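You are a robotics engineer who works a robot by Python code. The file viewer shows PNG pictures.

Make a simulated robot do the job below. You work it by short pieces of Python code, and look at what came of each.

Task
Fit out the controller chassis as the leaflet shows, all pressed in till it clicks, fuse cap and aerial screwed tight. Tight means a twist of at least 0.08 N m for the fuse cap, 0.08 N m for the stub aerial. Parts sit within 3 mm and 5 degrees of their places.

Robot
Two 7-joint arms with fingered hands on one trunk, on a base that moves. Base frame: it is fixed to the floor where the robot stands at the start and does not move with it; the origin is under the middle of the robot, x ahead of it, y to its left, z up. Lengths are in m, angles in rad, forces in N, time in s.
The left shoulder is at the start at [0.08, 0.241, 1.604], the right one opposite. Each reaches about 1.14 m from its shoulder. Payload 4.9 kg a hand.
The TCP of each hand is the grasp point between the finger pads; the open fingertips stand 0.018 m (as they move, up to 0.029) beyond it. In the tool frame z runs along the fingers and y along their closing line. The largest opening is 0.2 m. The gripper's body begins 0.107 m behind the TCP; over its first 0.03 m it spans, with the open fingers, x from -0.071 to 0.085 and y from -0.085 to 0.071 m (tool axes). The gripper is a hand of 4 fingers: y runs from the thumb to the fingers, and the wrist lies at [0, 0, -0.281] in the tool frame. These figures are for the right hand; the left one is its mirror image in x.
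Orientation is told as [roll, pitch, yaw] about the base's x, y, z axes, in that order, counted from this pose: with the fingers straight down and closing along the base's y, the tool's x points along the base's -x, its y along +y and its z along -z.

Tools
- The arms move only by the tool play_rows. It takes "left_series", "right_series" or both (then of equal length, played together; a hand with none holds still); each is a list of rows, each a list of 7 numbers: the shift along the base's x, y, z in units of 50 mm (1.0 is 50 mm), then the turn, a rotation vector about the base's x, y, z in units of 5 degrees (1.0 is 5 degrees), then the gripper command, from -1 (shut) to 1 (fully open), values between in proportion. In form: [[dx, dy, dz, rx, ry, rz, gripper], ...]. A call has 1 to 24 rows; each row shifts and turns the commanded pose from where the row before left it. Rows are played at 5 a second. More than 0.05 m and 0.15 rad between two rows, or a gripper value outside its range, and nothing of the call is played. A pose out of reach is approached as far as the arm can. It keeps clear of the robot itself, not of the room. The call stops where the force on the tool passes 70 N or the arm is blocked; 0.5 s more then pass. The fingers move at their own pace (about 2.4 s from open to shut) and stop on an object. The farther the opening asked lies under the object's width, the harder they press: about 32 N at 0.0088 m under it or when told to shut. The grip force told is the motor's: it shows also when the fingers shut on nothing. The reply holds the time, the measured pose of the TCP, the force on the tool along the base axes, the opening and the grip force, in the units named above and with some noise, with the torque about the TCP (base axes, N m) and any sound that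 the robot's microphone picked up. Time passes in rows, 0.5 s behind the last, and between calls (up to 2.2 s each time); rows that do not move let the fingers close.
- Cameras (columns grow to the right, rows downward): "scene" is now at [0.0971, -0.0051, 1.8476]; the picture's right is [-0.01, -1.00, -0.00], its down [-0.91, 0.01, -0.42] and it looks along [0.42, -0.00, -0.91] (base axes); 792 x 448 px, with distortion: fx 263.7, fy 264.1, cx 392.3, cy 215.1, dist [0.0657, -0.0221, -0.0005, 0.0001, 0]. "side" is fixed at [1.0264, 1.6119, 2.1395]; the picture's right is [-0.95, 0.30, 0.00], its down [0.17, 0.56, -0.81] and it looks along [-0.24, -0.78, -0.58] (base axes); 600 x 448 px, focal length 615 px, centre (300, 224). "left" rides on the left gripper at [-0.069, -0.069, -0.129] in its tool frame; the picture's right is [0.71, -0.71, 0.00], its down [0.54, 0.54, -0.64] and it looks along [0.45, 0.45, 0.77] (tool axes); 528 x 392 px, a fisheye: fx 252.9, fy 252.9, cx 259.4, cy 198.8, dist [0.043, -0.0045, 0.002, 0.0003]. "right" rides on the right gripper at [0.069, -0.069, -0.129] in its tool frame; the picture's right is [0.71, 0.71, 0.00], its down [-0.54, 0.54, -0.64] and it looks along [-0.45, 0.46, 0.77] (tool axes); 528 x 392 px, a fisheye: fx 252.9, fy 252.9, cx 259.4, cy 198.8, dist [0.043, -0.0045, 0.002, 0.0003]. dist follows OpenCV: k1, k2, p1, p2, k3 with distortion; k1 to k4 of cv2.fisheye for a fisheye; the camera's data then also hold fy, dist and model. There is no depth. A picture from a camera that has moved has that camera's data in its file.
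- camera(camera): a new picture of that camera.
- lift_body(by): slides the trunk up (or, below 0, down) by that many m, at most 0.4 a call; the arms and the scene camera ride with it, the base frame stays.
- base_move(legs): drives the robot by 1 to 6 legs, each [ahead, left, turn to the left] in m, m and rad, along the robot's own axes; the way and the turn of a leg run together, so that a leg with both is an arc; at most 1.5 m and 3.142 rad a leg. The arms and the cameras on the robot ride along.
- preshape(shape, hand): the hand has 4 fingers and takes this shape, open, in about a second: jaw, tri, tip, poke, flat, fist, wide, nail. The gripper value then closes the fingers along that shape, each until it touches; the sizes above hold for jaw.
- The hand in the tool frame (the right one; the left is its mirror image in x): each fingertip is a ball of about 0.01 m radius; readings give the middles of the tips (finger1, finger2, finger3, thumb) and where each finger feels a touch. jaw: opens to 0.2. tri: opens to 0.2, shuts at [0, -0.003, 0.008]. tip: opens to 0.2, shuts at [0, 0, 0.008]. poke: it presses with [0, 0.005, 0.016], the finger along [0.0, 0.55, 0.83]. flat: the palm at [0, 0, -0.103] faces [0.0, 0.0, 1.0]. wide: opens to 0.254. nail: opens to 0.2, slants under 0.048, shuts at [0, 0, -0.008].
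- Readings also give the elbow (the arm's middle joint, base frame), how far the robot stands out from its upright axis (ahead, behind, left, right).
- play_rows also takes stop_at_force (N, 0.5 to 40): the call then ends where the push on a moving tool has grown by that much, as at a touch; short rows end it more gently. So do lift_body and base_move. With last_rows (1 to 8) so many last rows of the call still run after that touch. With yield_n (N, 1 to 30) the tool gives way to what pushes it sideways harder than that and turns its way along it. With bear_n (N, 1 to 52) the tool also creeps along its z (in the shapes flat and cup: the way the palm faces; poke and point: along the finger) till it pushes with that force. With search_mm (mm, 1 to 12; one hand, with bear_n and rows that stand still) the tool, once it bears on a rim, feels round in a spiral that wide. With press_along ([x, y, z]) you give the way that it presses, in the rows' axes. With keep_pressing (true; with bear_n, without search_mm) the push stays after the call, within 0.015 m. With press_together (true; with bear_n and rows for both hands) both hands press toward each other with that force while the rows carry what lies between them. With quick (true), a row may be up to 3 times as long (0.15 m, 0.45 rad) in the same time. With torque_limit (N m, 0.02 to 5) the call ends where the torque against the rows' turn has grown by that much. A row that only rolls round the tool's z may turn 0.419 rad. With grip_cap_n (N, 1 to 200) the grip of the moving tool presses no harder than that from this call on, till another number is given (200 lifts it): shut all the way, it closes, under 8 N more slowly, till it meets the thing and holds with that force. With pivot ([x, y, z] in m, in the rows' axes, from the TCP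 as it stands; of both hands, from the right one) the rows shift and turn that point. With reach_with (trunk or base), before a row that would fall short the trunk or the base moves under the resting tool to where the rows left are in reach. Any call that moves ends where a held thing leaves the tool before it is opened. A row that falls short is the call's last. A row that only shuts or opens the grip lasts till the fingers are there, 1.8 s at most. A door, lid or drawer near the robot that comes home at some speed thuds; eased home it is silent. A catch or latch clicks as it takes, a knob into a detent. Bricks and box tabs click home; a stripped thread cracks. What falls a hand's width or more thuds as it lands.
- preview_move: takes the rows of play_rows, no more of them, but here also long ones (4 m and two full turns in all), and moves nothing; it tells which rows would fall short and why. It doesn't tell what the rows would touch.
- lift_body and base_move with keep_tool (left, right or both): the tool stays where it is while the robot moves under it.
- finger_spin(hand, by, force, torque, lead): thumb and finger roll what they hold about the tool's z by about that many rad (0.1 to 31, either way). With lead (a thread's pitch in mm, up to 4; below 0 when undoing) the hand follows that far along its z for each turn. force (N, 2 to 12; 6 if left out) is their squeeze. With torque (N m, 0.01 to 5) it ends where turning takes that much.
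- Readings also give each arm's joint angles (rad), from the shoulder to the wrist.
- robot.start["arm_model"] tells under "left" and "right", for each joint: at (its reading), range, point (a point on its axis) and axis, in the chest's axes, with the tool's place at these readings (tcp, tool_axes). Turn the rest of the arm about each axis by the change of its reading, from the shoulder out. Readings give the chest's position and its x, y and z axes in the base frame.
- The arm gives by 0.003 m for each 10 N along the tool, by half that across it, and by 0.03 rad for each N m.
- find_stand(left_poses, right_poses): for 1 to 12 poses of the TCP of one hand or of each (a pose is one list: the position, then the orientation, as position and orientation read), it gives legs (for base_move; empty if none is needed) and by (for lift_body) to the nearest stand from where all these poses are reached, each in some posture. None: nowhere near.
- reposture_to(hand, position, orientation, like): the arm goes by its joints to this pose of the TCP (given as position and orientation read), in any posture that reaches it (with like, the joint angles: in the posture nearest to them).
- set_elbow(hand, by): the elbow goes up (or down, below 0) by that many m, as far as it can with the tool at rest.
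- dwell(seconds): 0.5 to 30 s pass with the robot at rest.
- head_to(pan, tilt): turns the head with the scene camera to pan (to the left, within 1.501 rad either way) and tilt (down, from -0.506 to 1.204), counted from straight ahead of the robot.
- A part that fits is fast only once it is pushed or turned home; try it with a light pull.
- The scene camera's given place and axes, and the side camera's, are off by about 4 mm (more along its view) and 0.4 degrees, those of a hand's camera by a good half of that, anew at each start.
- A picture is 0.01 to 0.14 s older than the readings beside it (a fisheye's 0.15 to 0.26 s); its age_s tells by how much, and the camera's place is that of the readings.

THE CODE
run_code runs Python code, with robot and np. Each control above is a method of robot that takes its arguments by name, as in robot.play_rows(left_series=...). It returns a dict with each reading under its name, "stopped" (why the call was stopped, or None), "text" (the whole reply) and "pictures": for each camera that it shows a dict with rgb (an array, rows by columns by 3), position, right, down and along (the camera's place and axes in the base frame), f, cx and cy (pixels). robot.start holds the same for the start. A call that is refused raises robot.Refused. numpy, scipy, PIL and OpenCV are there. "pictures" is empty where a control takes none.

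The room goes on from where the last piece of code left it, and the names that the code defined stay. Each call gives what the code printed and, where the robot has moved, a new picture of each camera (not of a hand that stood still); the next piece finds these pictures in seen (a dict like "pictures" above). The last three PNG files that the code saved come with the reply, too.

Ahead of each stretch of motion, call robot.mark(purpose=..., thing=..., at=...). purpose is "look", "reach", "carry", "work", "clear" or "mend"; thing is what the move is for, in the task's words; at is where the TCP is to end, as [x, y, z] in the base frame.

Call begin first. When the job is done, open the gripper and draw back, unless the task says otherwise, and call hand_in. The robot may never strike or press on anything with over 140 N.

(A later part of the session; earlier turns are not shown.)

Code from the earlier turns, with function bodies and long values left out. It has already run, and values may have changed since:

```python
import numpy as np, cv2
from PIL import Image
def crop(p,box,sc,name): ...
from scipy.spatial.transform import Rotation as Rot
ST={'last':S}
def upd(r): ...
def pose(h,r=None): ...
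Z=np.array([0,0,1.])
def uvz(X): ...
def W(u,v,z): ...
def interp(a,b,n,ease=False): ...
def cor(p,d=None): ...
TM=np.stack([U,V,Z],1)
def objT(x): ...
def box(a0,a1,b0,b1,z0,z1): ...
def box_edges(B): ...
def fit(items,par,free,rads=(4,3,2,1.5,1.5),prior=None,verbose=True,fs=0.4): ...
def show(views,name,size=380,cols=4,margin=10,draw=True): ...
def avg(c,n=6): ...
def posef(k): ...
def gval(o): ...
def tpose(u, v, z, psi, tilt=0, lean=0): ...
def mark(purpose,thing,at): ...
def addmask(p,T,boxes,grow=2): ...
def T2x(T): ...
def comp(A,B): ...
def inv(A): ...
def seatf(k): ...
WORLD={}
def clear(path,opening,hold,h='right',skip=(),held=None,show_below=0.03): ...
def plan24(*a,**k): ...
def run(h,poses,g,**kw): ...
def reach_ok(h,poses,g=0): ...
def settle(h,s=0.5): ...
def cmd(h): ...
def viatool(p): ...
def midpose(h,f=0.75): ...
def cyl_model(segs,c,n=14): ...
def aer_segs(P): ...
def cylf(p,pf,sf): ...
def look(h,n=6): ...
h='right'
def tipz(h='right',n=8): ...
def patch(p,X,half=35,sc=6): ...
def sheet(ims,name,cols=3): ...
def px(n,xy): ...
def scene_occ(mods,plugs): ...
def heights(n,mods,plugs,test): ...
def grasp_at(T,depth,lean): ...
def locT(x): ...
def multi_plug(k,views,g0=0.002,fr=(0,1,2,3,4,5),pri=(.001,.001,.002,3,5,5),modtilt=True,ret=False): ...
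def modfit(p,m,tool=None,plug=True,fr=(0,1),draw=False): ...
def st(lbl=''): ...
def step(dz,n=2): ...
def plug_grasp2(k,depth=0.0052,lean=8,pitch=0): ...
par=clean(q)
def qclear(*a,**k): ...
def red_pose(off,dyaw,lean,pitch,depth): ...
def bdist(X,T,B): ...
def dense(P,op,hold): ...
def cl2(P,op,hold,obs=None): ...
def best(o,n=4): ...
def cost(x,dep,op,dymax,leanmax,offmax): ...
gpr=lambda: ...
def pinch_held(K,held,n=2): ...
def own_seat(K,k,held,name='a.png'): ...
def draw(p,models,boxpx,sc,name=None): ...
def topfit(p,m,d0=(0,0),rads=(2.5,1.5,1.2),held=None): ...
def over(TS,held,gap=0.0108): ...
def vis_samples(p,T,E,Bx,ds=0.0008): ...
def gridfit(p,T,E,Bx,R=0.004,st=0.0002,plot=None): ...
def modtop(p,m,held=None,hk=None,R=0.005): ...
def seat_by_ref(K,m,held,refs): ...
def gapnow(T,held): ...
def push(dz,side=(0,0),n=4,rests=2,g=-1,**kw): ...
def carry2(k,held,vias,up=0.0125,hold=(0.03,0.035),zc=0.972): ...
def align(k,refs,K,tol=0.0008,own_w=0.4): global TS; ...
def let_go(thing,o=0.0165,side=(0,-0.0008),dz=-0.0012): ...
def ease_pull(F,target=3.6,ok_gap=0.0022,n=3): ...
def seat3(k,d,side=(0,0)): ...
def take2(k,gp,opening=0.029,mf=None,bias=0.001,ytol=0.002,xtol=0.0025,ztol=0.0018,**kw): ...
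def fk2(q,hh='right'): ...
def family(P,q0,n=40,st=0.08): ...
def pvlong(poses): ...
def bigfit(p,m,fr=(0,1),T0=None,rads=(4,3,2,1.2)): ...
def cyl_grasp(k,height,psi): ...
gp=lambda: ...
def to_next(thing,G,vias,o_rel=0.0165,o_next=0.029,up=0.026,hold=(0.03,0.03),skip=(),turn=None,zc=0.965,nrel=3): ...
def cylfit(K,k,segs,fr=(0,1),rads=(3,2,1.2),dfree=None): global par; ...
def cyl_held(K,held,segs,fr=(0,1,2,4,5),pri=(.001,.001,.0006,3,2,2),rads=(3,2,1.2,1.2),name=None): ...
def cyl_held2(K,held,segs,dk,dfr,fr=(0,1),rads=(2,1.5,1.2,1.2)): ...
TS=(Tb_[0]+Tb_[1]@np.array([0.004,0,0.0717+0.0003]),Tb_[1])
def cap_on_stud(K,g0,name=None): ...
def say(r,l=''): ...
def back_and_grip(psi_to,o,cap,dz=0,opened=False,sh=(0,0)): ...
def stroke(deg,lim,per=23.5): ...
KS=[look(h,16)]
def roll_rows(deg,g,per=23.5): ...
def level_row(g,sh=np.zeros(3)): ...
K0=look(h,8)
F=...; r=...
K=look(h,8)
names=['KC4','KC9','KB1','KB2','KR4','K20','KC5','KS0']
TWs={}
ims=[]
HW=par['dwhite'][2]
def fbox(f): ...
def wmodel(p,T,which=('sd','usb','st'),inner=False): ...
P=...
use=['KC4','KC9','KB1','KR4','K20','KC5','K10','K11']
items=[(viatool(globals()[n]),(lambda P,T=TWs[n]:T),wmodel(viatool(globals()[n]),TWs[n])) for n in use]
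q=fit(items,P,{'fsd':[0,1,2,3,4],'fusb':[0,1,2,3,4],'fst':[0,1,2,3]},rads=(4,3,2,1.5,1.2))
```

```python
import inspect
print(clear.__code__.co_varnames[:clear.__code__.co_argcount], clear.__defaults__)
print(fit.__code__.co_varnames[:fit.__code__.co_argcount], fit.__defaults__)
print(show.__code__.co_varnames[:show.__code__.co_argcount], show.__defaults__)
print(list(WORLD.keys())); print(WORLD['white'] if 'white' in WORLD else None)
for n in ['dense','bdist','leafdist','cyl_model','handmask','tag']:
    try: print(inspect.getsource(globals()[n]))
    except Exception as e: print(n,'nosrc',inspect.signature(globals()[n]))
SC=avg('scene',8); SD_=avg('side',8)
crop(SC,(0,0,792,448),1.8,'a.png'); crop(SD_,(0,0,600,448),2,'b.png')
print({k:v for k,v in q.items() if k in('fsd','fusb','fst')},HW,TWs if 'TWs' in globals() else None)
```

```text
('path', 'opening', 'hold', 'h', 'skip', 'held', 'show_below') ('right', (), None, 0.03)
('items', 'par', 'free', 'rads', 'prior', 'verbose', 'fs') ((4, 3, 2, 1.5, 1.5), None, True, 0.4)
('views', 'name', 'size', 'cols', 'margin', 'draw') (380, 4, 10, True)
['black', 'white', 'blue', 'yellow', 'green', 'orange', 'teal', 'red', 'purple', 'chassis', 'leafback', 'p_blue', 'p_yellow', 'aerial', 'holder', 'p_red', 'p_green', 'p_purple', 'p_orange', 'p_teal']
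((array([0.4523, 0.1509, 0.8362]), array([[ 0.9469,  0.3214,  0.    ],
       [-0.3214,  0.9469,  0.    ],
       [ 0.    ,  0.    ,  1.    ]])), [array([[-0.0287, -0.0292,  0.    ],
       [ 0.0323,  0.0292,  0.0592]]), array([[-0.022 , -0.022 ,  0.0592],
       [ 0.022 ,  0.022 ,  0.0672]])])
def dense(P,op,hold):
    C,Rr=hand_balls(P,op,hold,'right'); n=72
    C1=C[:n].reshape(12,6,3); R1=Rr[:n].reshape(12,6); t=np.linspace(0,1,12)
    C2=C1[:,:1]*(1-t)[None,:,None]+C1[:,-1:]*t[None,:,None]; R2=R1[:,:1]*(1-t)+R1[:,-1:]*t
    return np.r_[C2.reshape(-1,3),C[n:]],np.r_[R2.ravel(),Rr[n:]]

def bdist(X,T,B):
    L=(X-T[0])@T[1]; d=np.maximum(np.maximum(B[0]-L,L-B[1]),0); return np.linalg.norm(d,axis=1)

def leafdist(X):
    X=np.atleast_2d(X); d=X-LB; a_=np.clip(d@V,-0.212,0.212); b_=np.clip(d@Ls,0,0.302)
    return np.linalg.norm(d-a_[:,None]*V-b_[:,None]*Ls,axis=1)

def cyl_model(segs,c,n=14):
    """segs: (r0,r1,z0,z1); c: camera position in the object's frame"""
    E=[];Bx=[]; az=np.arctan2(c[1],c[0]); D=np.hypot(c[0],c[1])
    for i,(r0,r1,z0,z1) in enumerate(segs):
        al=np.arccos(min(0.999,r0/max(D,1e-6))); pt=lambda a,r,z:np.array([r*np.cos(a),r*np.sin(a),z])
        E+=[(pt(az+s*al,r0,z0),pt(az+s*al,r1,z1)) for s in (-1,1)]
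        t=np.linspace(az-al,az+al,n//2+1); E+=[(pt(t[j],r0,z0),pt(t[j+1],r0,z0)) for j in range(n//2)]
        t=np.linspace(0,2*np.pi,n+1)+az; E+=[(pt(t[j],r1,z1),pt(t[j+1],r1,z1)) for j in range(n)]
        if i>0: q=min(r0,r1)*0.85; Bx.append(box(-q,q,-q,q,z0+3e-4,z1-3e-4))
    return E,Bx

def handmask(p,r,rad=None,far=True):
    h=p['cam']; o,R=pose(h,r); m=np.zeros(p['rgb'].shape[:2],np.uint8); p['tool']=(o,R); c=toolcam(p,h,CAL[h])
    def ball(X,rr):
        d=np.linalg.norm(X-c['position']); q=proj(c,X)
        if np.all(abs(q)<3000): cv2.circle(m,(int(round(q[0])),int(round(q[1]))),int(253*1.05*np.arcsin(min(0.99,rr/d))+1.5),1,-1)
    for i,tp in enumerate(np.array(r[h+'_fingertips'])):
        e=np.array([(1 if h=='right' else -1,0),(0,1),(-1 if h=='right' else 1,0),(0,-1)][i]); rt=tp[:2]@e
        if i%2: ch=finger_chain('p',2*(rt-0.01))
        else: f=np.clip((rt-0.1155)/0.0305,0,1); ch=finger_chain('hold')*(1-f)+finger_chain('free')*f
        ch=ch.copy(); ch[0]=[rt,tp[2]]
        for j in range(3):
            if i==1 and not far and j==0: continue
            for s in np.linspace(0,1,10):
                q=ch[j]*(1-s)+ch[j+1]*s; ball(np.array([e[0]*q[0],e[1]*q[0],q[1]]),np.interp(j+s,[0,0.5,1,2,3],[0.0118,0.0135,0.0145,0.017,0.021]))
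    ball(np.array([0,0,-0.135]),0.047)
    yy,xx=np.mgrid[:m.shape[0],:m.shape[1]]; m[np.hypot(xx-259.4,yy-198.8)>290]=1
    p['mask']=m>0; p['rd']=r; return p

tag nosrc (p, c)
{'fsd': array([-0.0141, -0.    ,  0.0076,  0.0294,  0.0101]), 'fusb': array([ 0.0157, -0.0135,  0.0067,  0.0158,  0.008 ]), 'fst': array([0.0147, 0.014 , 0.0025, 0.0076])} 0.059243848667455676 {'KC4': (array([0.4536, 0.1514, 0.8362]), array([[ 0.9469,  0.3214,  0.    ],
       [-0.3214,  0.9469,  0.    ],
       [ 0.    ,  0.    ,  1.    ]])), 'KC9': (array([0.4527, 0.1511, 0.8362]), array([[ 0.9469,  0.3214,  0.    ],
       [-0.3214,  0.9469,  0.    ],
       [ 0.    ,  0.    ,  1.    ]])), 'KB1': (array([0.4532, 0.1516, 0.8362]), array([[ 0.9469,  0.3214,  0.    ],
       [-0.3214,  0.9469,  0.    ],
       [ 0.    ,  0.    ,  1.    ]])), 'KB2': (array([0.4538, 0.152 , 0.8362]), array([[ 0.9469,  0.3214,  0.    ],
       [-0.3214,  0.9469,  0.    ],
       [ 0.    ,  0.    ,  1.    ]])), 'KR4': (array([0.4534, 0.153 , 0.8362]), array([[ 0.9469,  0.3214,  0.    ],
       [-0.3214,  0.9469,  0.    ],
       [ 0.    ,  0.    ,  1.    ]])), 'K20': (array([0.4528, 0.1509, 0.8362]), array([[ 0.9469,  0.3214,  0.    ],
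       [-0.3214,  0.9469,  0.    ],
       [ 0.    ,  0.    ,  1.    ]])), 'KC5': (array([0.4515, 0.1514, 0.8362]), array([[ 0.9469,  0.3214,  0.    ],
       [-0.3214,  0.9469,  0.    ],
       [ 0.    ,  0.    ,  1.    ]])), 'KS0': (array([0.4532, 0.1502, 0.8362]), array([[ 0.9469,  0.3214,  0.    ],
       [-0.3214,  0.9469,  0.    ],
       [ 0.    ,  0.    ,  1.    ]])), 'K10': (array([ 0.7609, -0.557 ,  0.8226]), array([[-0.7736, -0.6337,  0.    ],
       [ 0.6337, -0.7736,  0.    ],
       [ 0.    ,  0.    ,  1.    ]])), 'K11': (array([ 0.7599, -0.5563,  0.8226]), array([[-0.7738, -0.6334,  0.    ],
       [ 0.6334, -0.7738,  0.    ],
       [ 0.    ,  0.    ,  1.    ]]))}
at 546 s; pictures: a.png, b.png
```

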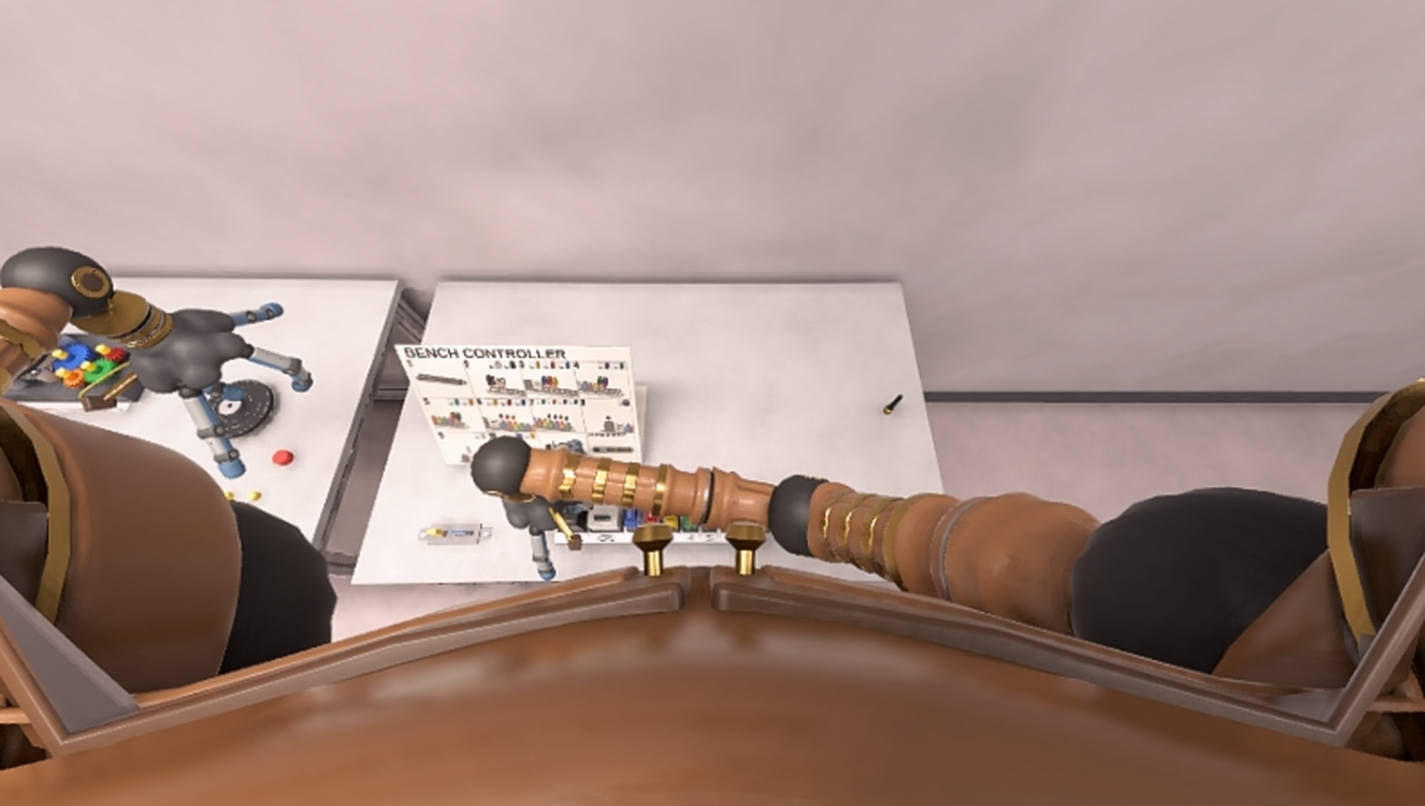

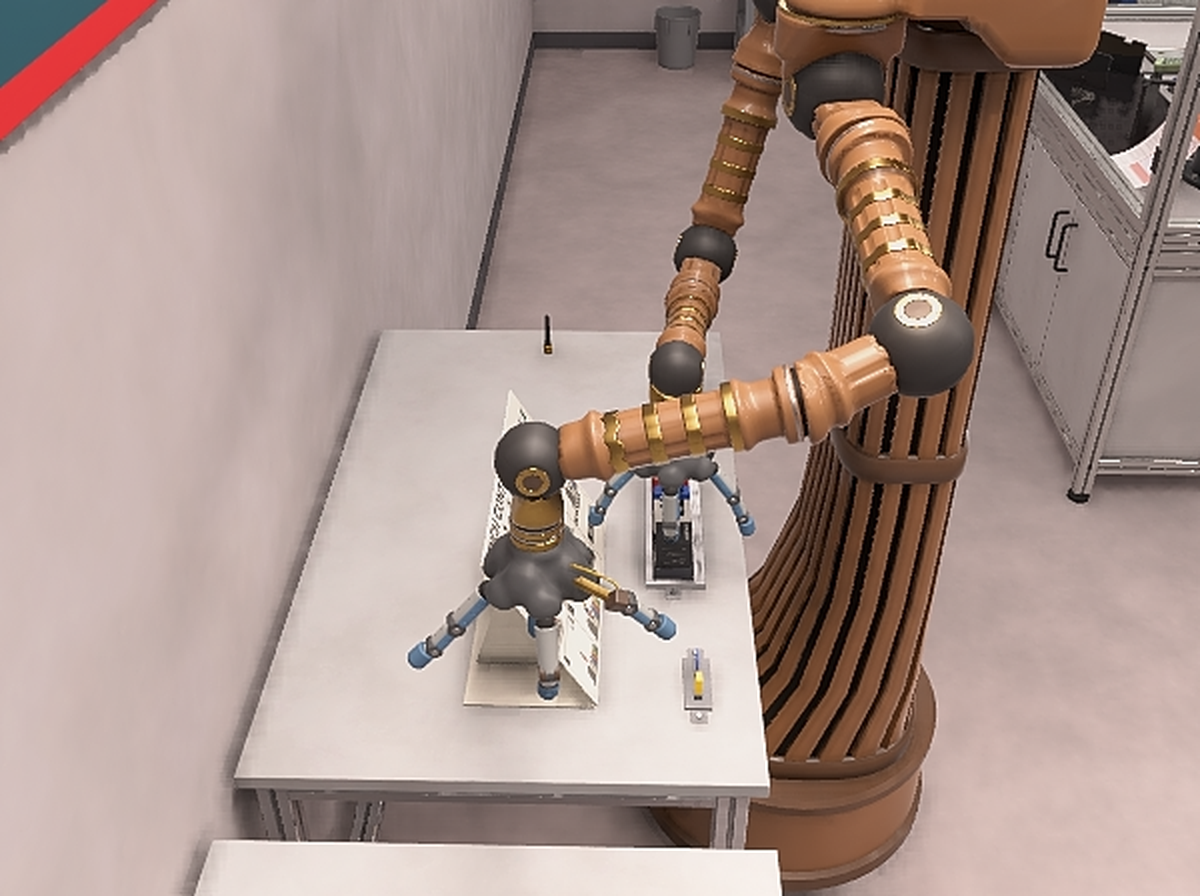

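```python
WORLD['cap']=((W(0.3845,0.3595,0.908),TM.copy()),[box(-.012,.012,-.012,.012,0,0.020)])
r=let_go('fuse cap',0.032,side=(0,0),dz=-0.0018); say(r)
HG=0.040
G=cyl_grasp('aerial',HG,45); Hv=(G[0]+0.055*Z,G[1]); a=(cmd(h)[0],pose(h)[1])
path=[a,(a[0]+0.008*Z,a[1])]+plan24((a[0]+0.022*Z,a[1]),[W(0.385,0.355,0.99),W(0.40,0.12,0.99),W(0.615,-0.32,0.975)],Hv,hold=(0.08,0.03),rad=0.05)
print(len(path)); print(clear(path[2:],0.036,False)); print(reach_ok(h,path[:25]))
```

```text
t 548.1 uvz [0.3855 0.3587 0.9294] psi -5.3 z [-0.003 -0.005 -1.   ] F [-0.8  0.6 -0.3] mean None T [0.02 0.01 0.  ] open 0.0319 grip 0.1
 t 548.1 [0.3855 0.3587 0.9294] psi -5.3 F [-0.8  0.6 -0.3] T [0.02, 0.0, 0.0] open 0.0319 grip 0.1 None None None
22
clear: {'aerial': 0.0104, 'cap': 0.0117, 'leaflet': 0.0238, 'black': 0.0262, 'leafback': 0.0265}
{'leaflet': np.float64(0.023806758214108457), 'wall': np.float64(0.25397298966915305), 'table': np.float64(0.08500000000000009), 'black': np.float64(0.02624633792713392), 'white': np.float64(0.03569458709788261), 'blue': np.float64(0.06767058936512362), 'yellow': np.float64(0.0675559939482176), 'green': np.float64(0.06820587140913514), 'orange': np.float64(0.0727284440961433), 'teal': np.float64(0.07886530547201222), 'red': np.float64(0.06761096482284984), 'purple': np.float64(0.06931439243551418), 'chassis': np.float64(0.07655789569024508), 'leafback': np.float64(0.02652669133035805), 'p_blue': np.float64(0.05445186619413791), 'p_yellow': np.float64(0.0542511944649755), 'aerial': np.float64(0.01043938964107141), 'holder': np.float64(0.13989008953413645), 'p_red': np.float64(0.054386944097278976), 'p_green': np.float64(0.05444680434167735), 'p_purple': np.float64(0.0554185329290646), 'p_orange': np.float64(0.05844456707550413), 'p_teal': np.float64(0.06627806695446221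), 'cap': np.float64(0.011745932205791525)}
True
at 548 s; pictures: scene, right, side
```

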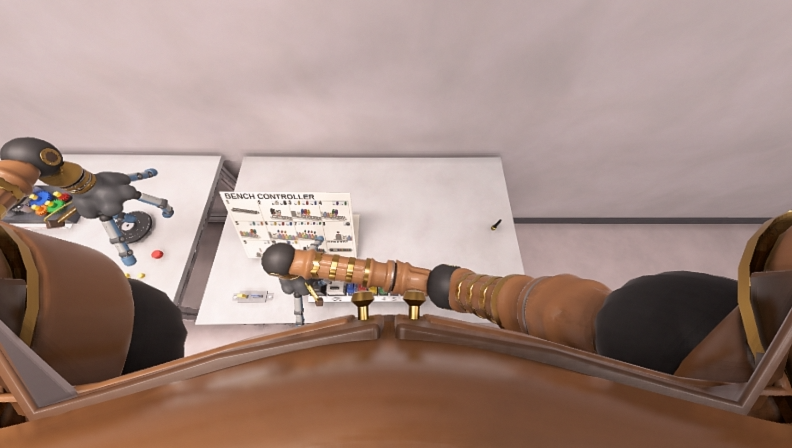

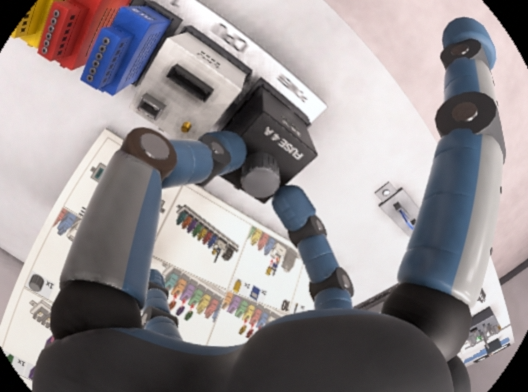

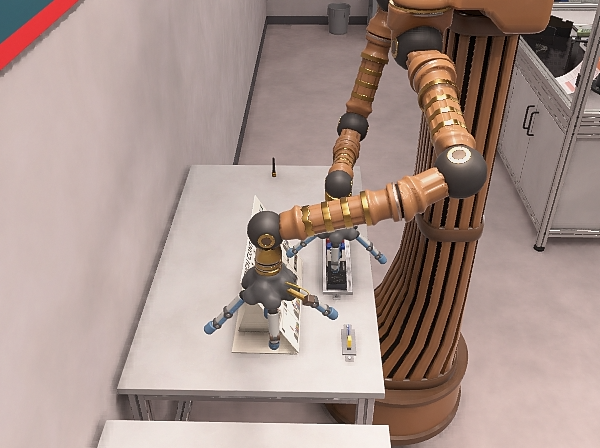

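```python
KF0=look(h)
mark('reach','stub aerial',G[0]); r=run(h,path,[gval(0.032)]*3+[gval(0.036)]*(len(path)-4)); assert not r['stopped']
KA0=settle(h); say(ST['last']); print(ST['last']['right_joint angles'])
old=par['aerial'].copy(); cylfit(KA0,'aerial',aer_segs,rads=(5,3,2,1.2))
p=viatool(KA0); show([(p,[(posef('aerial')(par),cylf(p,posef('aerial'),aer_segs)(par))])],'a.png',700,margin=30)
```

```text
t 552.8 uvz [ 0.621  -0.3308  0.925 ] psi 44.9 z [-0.004  0.006 -1.   ] F [ 0.1 -0.3  0.3] mean None T [0.01 0.01 0.01] open 0.0358 grip 0.1
 t 553.4 [ 0.6211 -0.3305  0.925 ] psi 45.0 F [0.6 0.2 0.1] T [0.03, 0.0, -0.01] open 0.0358 grip 0.1 None None None
[0.061, -0.002, 0.347, 1.791, 0.007, -1.791, -2.752]
aerial [ 0.6208 -0.3301] -> [ 0.6197 -0.3305] [(77, 0.27)] {}
at 553 s; pictures: scene, right, side, a.png
```

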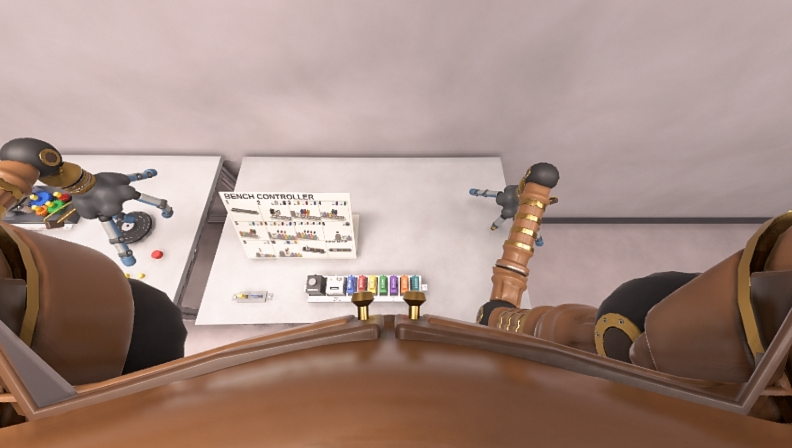

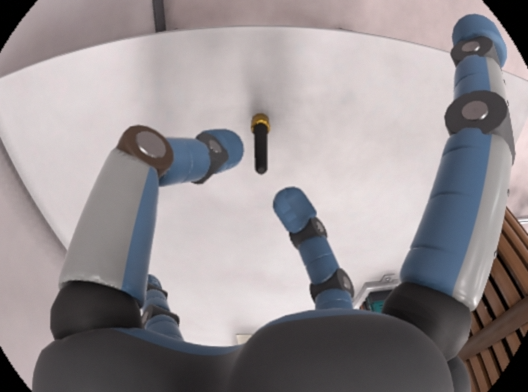

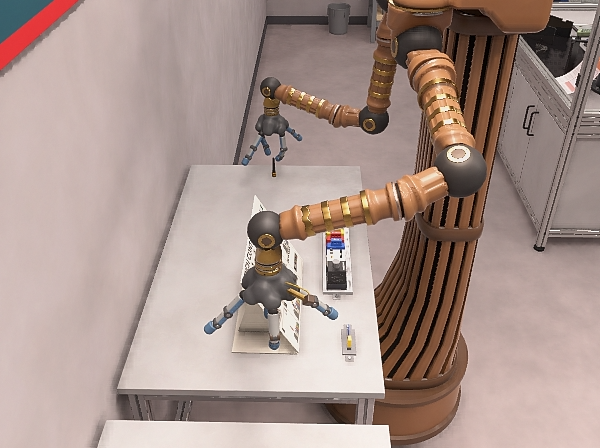

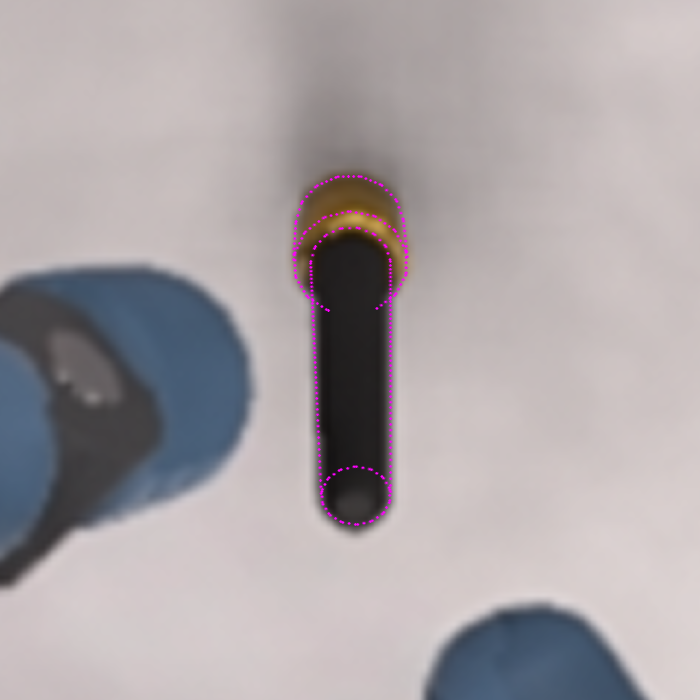

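```python
G=cyl_grasp('aerial',HG,45); a=(cmd(h)[0],pose(h)[1]); Gb=(G[0]+0.0005*Z,G[1])
path=[a]+interp(a,(G[0]+0.008*Z,G[1]),3)+[Gb,Gb]
r=run(h,path,gval(0.026)); assert not r['stopped']
KA1=look(h); cylfit(KA1,'aerial',aer_segs); G=cyl_grasp('aerial',HG,45); a=pose(h); print('to go tool',a[1].T@(G[0]-a[0]), 'cmd-pose',a[1].T@(cmd(h)[0]-a[0]))
p=viatool(KA1); show([(p,[(posef('aerial')(par),cylf(p,posef('aerial'),aer_segs)(par))])],'a.png',700,margin=30)
```

```text
t 554.8 uvz [ 0.6194 -0.3318  0.8718] psi 44.9 z [ 0.003 -0.003 -1.   ] F [-0.1  0.3 -0.1] mean None T [-0.01  0.01  0.  ] open 0.027 grip 0.0
aerial [ 0.6197 -0.3305] -> [ 0.6212 -0.3304] [(86, 0.26)] {}
to go tool [-0.0024 -0.0003  0.0012] cmd-pose [-0.0013  0.0009  0.0005]
at 555 s; pictures: scene, right, side, a.png
```

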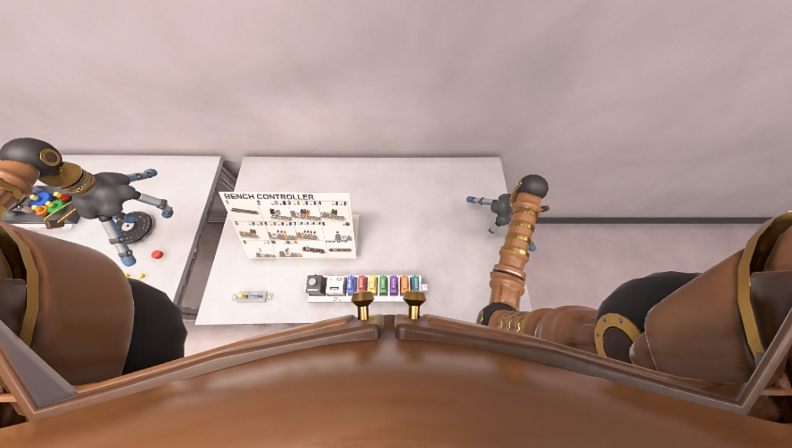

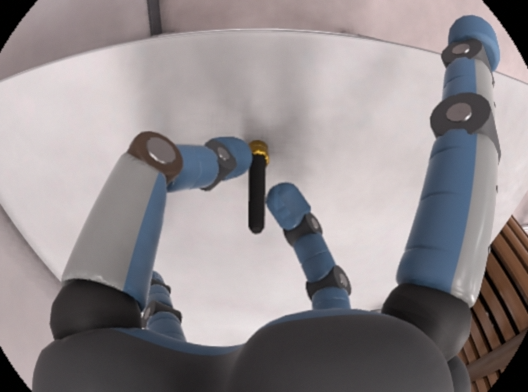

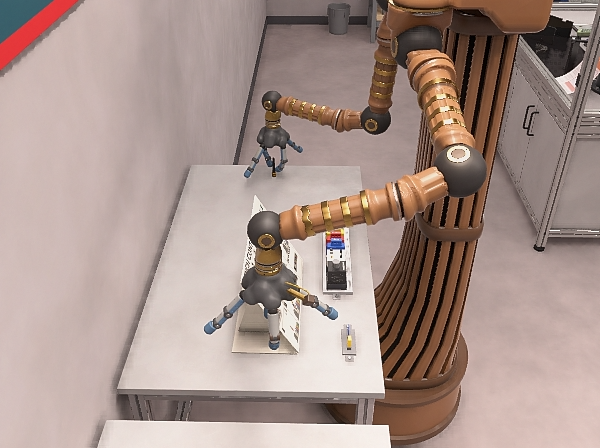

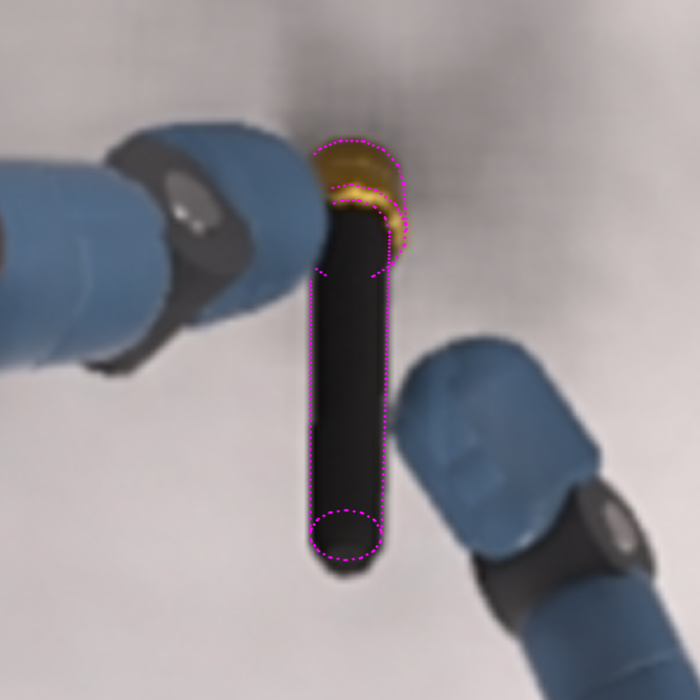

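```python
a=pose(h); e=G[0]-a[0]; e[2]=0; b=(a[0]+0.85*e,a[1])
r=run(h,[a,b,b,b,b],[gval(0.021),gval(0.021),-1,-1],grip_cap_n=10); say(r); print(r['right_fingertips'])
KA2=look(h); HELD=comp(inv(KA2['tool']),posef('aerial')(par)); print(HELD[0])
HELD=cyl_held(KA2,HELD,aer_segs,fr=(0,1,4,5),name='a.png')
```

```text
t 557.0 uvz [ 0.6198 -0.3286  0.871 ] psi 44.9 z [ 0.003 -0.003 -1.   ] F [0.4 0.  0.4] mean [-0.1  0.1  0.2] T [-0.   -0.02  0.  ] open 0.0091 grip 10.1
   | right_touch: [-, [-0.0002, 0.0058, 0.0085], -, [-0.0005, -0.0072, 0.008]]
 t 557.0 [ 0.6198 -0.3286  0.871 ] psi 44.9 F [0.4 0.  0.4] T [-0.01, -0.02, 0.0] open 0.0091 grip 10.1 None None [None, [-0.0002, 0.0058, 0.0085], None, [-0.0005, -0.0072, 0.008]]
[[0.1296, -0.0004, -0.0012], [0.0005, 0.012, 0.0076], [-0.1273, 0.0001, -0.0001], [0.0004, -0.014, 0.0081]]
[ 0.0002 -0.0021  0.0484]
part [ 0.6207 -0.3301  0.8226  0.     -0.4582 -0.3072] [(72, 0.54)] in tool [ 0.0004 -0.0015  0.0484] axis [-0.002  0.005 -1.   ]
at 557 s; pictures: scene, right, side, a.png
```

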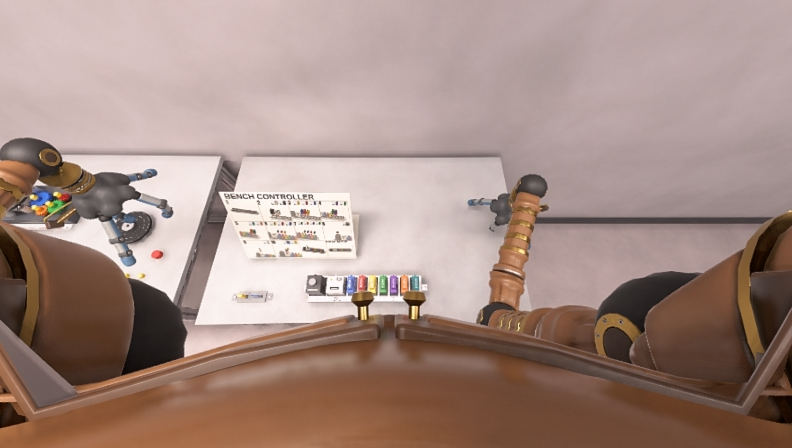

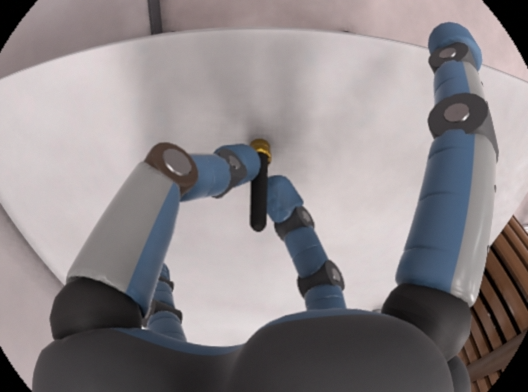

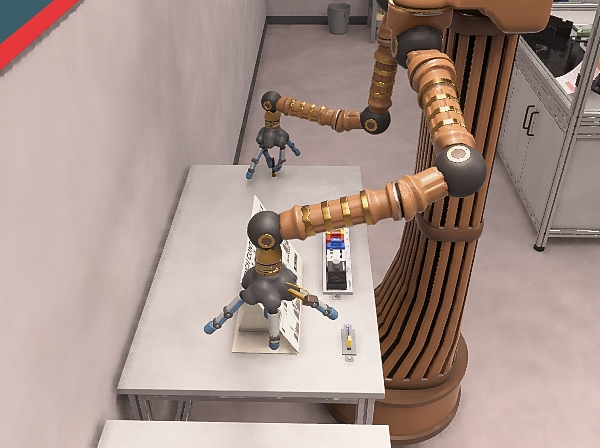

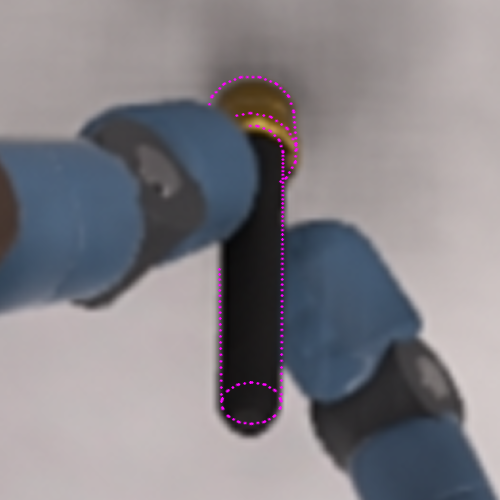

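```python
WORLD.pop('aerial',None)
par['fsd']=q['fsd'].copy(); par['fusb']=q['fusb'].copy(); par['fst']=q['fst'].copy()
Tw=TWs['KC4']; Tw=(np.mean([TWs[k][0] for k in ('KC4','KC9','KB1','KB2','K20','KS0')],0),Tw[1]); print('Tw',uvz(Tw[0]))
def studT(T): return (T[0]+T[1]@np.array([par['fst'][0],par['fst'][1],HW]),T[1])
S=studT(Tw); print('stud',uvz(S[0]))
Rg=tpose(0,0,0,140)[1]; Hv=(S[0]+0.031*Z-Rg@HELD[0],Rg); a=(cmd(h)[0],pose(h)[1])
path=[a,(a[0]+0.010*Z,a[1])]+plan24((a[0]+0.03*Z,a[1]),[W(0.615,-0.31,0.96),W(0.42,0.10,1.005),W(*uvz(Hv[0])[:2],1.005)],Hv,hold=(0.03,0.03),rad=0.05)
print(len(path),uvz(Hv[0])); o=clear(path,0.009,True); o=clear(path,0.009,False); print(reach_ok(h,path[:25]))
print(np.array([uvz(comp(P_,HELD)[0]) for P_ in path]).round(3))
```

```text
Tw [0.3808 0.2885 0.8362]
stud [0.3955 0.3025 0.8955]
21 [0.3943 0.3016 0.9749]
clear: {}
clear: {}
True
[[ 0.622 -0.331  0.822]
 [ 0.622 -0.331  0.832]
 [ 0.622 -0.331  0.852]
 [ 0.62  -0.324  0.872]
 [ 0.61  -0.299  0.906]
 [ 0.592 -0.26   0.917]
 [ 0.573 -0.219  0.922]
 [ 0.554 -0.179  0.926]
 [ 0.534 -0.138  0.931]
 [ 0.515 -0.098  0.935]
 [ 0.496 -0.057  0.939]
 [ 0.477 -0.016  0.944]
 [ 0.458  0.024  0.948]
 [ 0.438  0.065  0.953]
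 [ 0.424  0.108  0.956]
 [ 0.415  0.152  0.957]
 [ 0.409  0.197  0.957]
 [ 0.403  0.242  0.957]
 [ 0.398  0.286  0.953]
 [ 0.396  0.303  0.938]
 [ 0.396  0.303  0.926]]
at 557 s; pictures: scene, side
```

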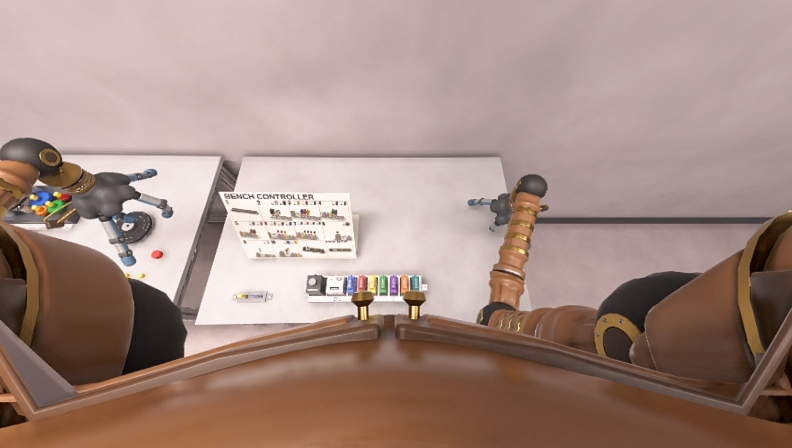

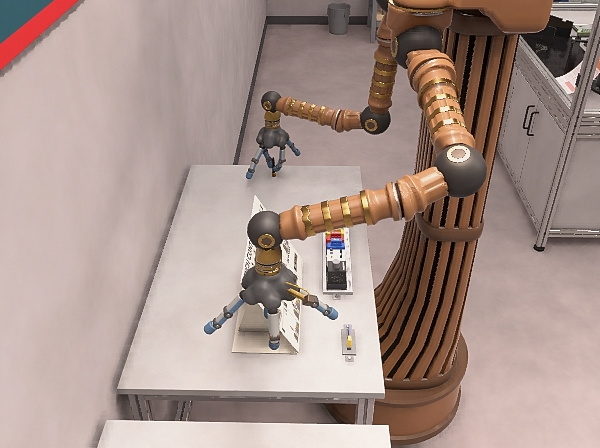

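```python
mark('carry','stub aerial',S[0]-Rg@HELD[0]); r=run(h,path,-1); assert not r['stopped'] and not r.get('heard')
KA3=settle(h); say(ST['last']); print(ST['last']['right_joint angles'],ST['last']['right_fingertips'])
HELD=cyl_held(KA3,HELD,aer_segs,fr=(0,1,4,5))
p=viatool(KA3); TA=comp(KA3['tool'],HELD)
show([(p,[(Tw,wmodel(p,Tw)(par)),(TA,cylf(p,lambda P:TA,aer_segs)(par))])],'a.png',900,margin=20)
show([(p,[(Tw,wmodel(p,Tw)(par)),(TA,cylf(p,lambda P:TA,aer_segs)(par))])],'b.png',900,margin=20,draw=False)
```

```text
t 561.6 uvz [0.3938 0.3002 0.9738] psi 140.3 z [-0.005 -0.003 -1.   ] F [ 0.1 -1.2 -0.8] mean None T [-0.01  0.03  0.02] open 0.009 grip 9.7
   | right_touch: [-, [-0.0002, 0.0056, 0.0079], -, [0.0006, -0.0066, 0.0073]]
 t 562.1 [0.3941 0.3001 0.9739] psi 140.2 F [ 0.1  0.1 -0.3] T [0.02, -0.02, 0.03] open 0.009 grip 10.3 None None [None, [-0.0002, 0.006, 0.0071], None, [0.0, -0.0065, 0.008]]
[-0.66, 0.119, -0.552, 1.791, 0.068, -1.89, -2.779] [[0.1158, -0.0002, 0.0055], [0.0001, 0.013, 0.007], [-0.1157, 0.0007, 0.0067], [0.0008, -0.0132, 0.0065]]
part [ 0.395   0.301   0.9255 95.2831  0.1288 -1.0334] [(74, 0.29)] in tool [ 0.0004 -0.0015  0.0484] axis [ 0.01   0.015 -1.   ]
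at 562 s; pictures: scene, right, side, a.png, b.png
```

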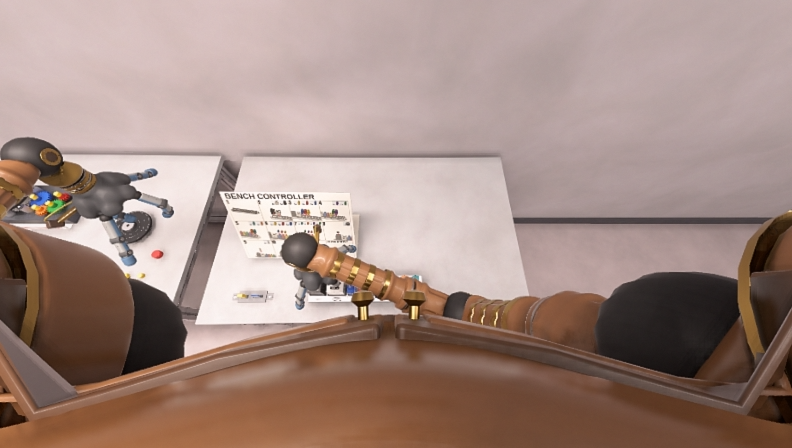

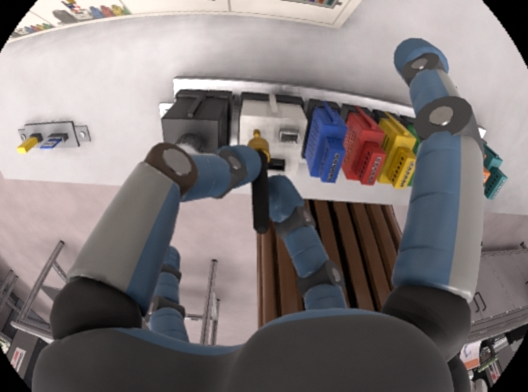

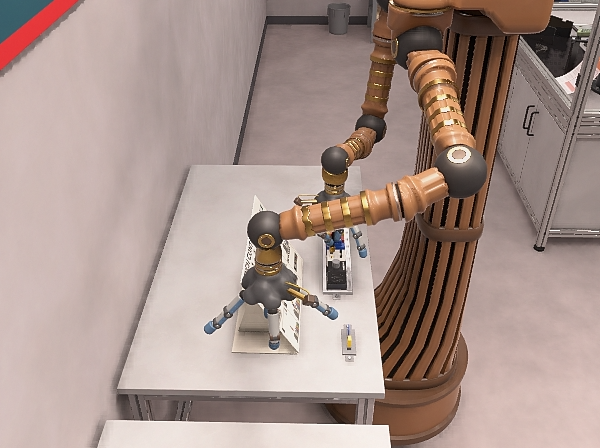

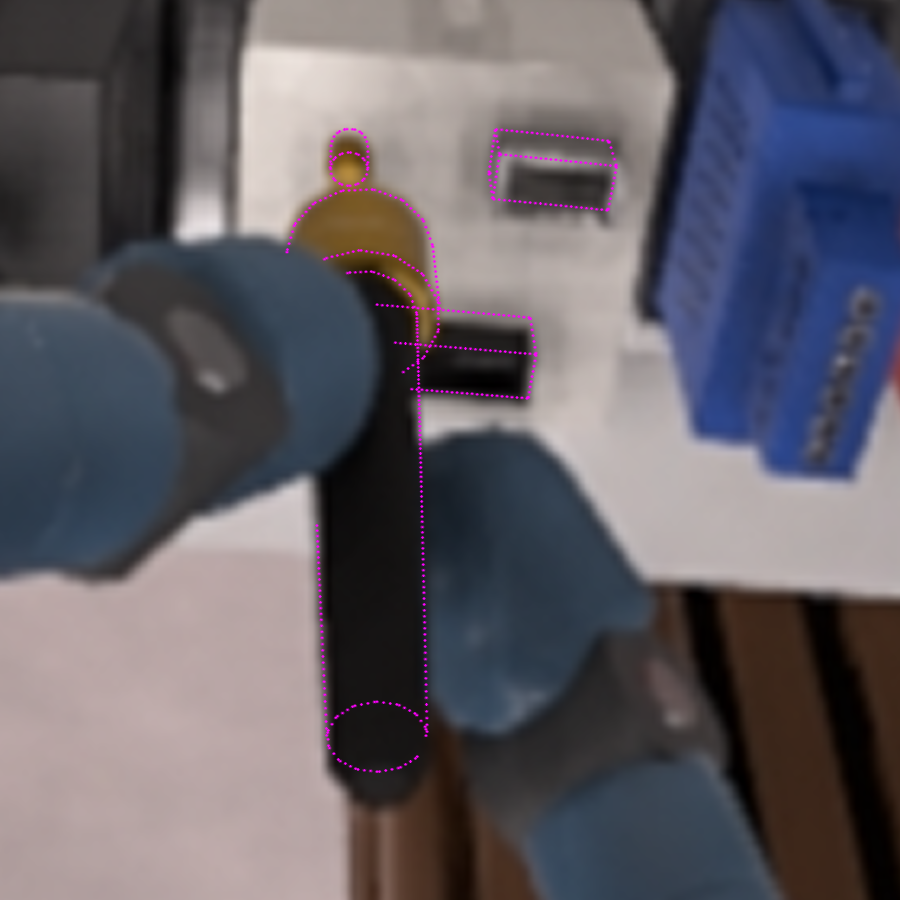

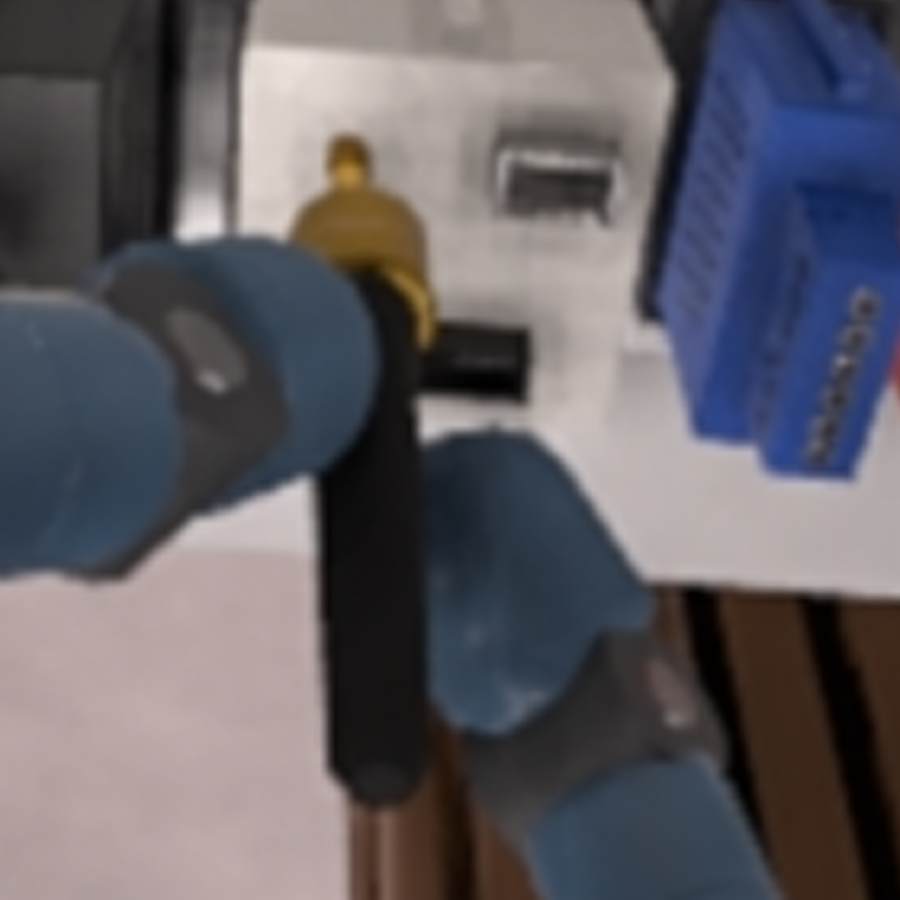

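```python
def wfit(K,T,which=('sd','usb','st'),masks=(),fr=(0,1),rads=(2.5,2,1.2,1.2)):
    p=viatool(K)
    for Tm,Bs in masks: p=addmask(p,Tm,Bs,1)
    x0=T2x(T); qq=fit([(p,lambda P:objT(P['h']),wmodel(p,T,which))],dict(par,h=x0.copy()),{'h':list(fr)},rads=rads,verbose=False)
    print(which,'shift',((qq['h']-x0)[list(fr)]*1e3).round(2),qq['_res']); return objT(qq['h'])
AB=[box(-.007,.007,-.007,.007,0,.0154),box(-.005,.005,-.005,.005,0.0154,.084)]
for wh in (('sd',),('st',),('sd','st')): T1=wfit(KA3,Tw,wh,[(TA,AB)])
Tb,sh,res=bigfit(KA3,'white',(0,1),Tw); print('big',sh*1e3,res)
# aerial: joint fit of shape over the four pictures
def aer2(P): d=P['daer']; return [(d[0],d[0],0,d[1]),(d[2],d[3],d[1],d[4])]
Ks=[KA0,KA1]; items=[]; P=dict(par); fre={'daer':[0,1,2,3,4]}
for i,K in enumerate(Ks):
    P['h%d'%i]=T2x(posef('aerial')(par)); p=viatool(K); pf=(lambda i:lambda P:objT(P['h%d'%i]))(i); items.append((p,pf,cylf(p,pf,aer2))); fre['h%d'%i]=[0,1]
for i,K in ((2,KA2),(3,KA3)):
    P['h%d'%i]=T2x(comp(K['tool'],HELD)); p=viatool(K); pf=(lambda i:lambda P:objT(P['h%d'%i]))(i); items.append((p,pf,cylf(p,pf,aer2))); fre['h%d'%i]=[0,1,4,5]
qq=fit(items,P,fre,rads=(2,1.5,1.2,1.2),verbose=False); print(qq['daer'],qq['_res'])
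for i,K in ((2,KA2),(3,KA3)):
    Hh=comp(inv(K['tool']),objT(qq['h%d'%i])); print(Hh[0].round(4),Hh[1][:,2].round(3),'at pinch',(Hh[0]+0.04*Hh[1][:,2]).round(4))
show([(p,[(pf(qq),mf(qq))]) for p,pf,mf in items],'a.png',450,cols=4,margin=8)
```

```text
('sd',) shift [-1.1  0.3] [(23, 0.3)]
('st',) shift [-0.73  0.59] [(23, 0.42)]
('sd', 'st') shift [-1.03  0.44] [(44, 0.32)]
big [-0.2115  0.003 ] [(78, 0.19)]
[0.0087 0.0168 0.0063 0.0042 0.0839] [(79, 0.15), (93, 0.11), (79, 0.15), (77, 0.16)]
[ 0.0006 -0.0004  0.0484] [-0.    -0.017 -1.   ] at pinch [ 0.0006 -0.0011  0.0084]
[ 0.0007 -0.0023  0.0484] [-0.001  0.035 -0.999] at pinch [ 0.0006 -0.0009  0.0084]
at 562 s; pictures: a.png
```

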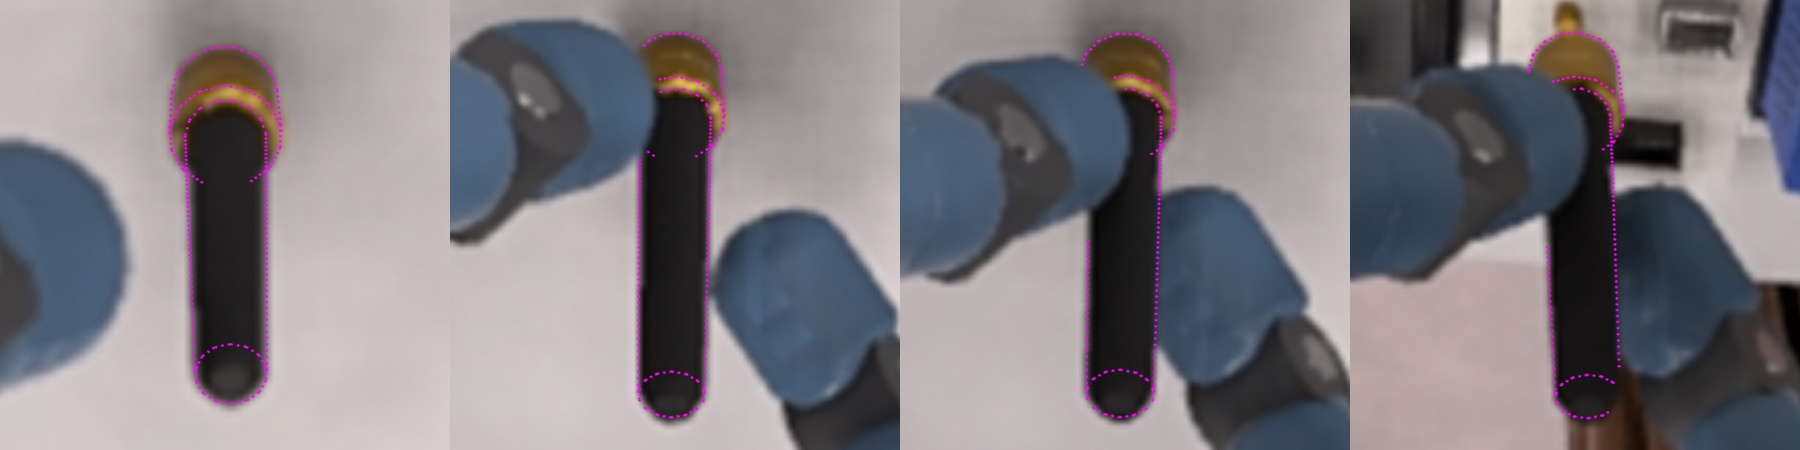

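```python
par['daer']=qq['daer'].copy(); HELD=comp(inv(KA3['tool']),objT(qq['h3']))
print('nut now',uvz(comp(KA3['tool'],HELD)[0]))
def level_pose(R,held,psi=None):
    ax=R@held[1][:,2]; c=np.cross(ax,Z); Rn=Rot.from_rotvec(c/np.linalg.norm(c)*np.arcsin(np.linalg.norm(c))).as_matrix()@R
    return Rn
STOFF=W(-0.0006,0.0005,0)
TS=(studT(Tb)[0]+STOFF,comp(KA3['tool'],HELD)[1]); print('stud',uvz(TS[0]))
a=pose(h); Rn=level_pose(a[1],HELD); B=(TS[0]+0.0115*Z-Rn@HELD[0],Rn); print('cmd-pose',uvz(cmd(h)[0]-a[0]))
a=midpose(h); path=[a]+interp(a,(B[0]+0.004*Z,B[1]),3)+[B,B]; o=clear(path,0.009,True)
r=run(h,path,-1); assert not r['stopped']
KA4=settle(h); say(ST['last'])
HELD=cyl_held(KA4,HELD,aer_segs,fr=(0,1,4,5),rads=(2,1.5,1.2,1.2)); TA=comp(KA4['tool'],HELD)
Tb,sh,res=bigfit(KA4,'white',(0,1),Tw); print('big',sh*1e3,res); T1=wfit(KA4,Tw,('sd',),[(TA,AB)])
TS=(studT(Tb)[0]+STOFF,TA[1]); print('stud - nut',uvz(TS[0]-TA[0])*1e3, 'axis',uvz(TA[1][:,2]))
p=viatool(KA4); Tm=(Tb[0]+STOFF,Tb[1])
show([(p,[(Tm,wmodel(p,Tm)(par)),(TA,cylf(p,lambda P:TA,aer_segs)(par))])],'a.png',900,margin=20)
```

```text
nut now [0.3958 0.3014 0.9255]
stud [0.3947 0.303  0.8955]
cmd-pose [-0.0003  0.0012  0.0005]
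clear: {'cap': 0.0291}
t 563.5 uvz [0.3935 0.303  0.955 ] psi 140.3 z [-0.022 -0.027 -0.999] F [-0.4  0.1 -0.7] mean None T [ 0.02  0.02 -0.03] open 0.009 grip 10.1
   | right_touch: [-, [0.0, 0.005, 0.0084], -, [0.0002, -0.0065, 0.0084]]
 t 564.0 [0.3938 0.3031 0.9551] psi 140.3 F [-0.  -0.2 -0.7] T [0.02, -0.01, 0.01] open 0.009 grip 10.0 None None [None, [0.0007, 0.0049, 0.0088], None, [0.0001, -0.0063, 0.0085]]
part [ 0.3947  0.303   0.9066 95.3449 -0.2765  0.1662] [(79, 0.18)] in tool [ 0.0007 -0.0022  0.0484] axis [-0.005  0.036 -0.999]
big [-0.3508  0.2043] [(80, 0.31)]
('sd',) shift [-1.87 -0.03] [(26, 0.24)]
stud - nut [ -0.1545   0.2015 -11.1905] axis [-0.0051  0.0024  1.    ]
at 564 s; pictures: scene, right, side, a.png
```

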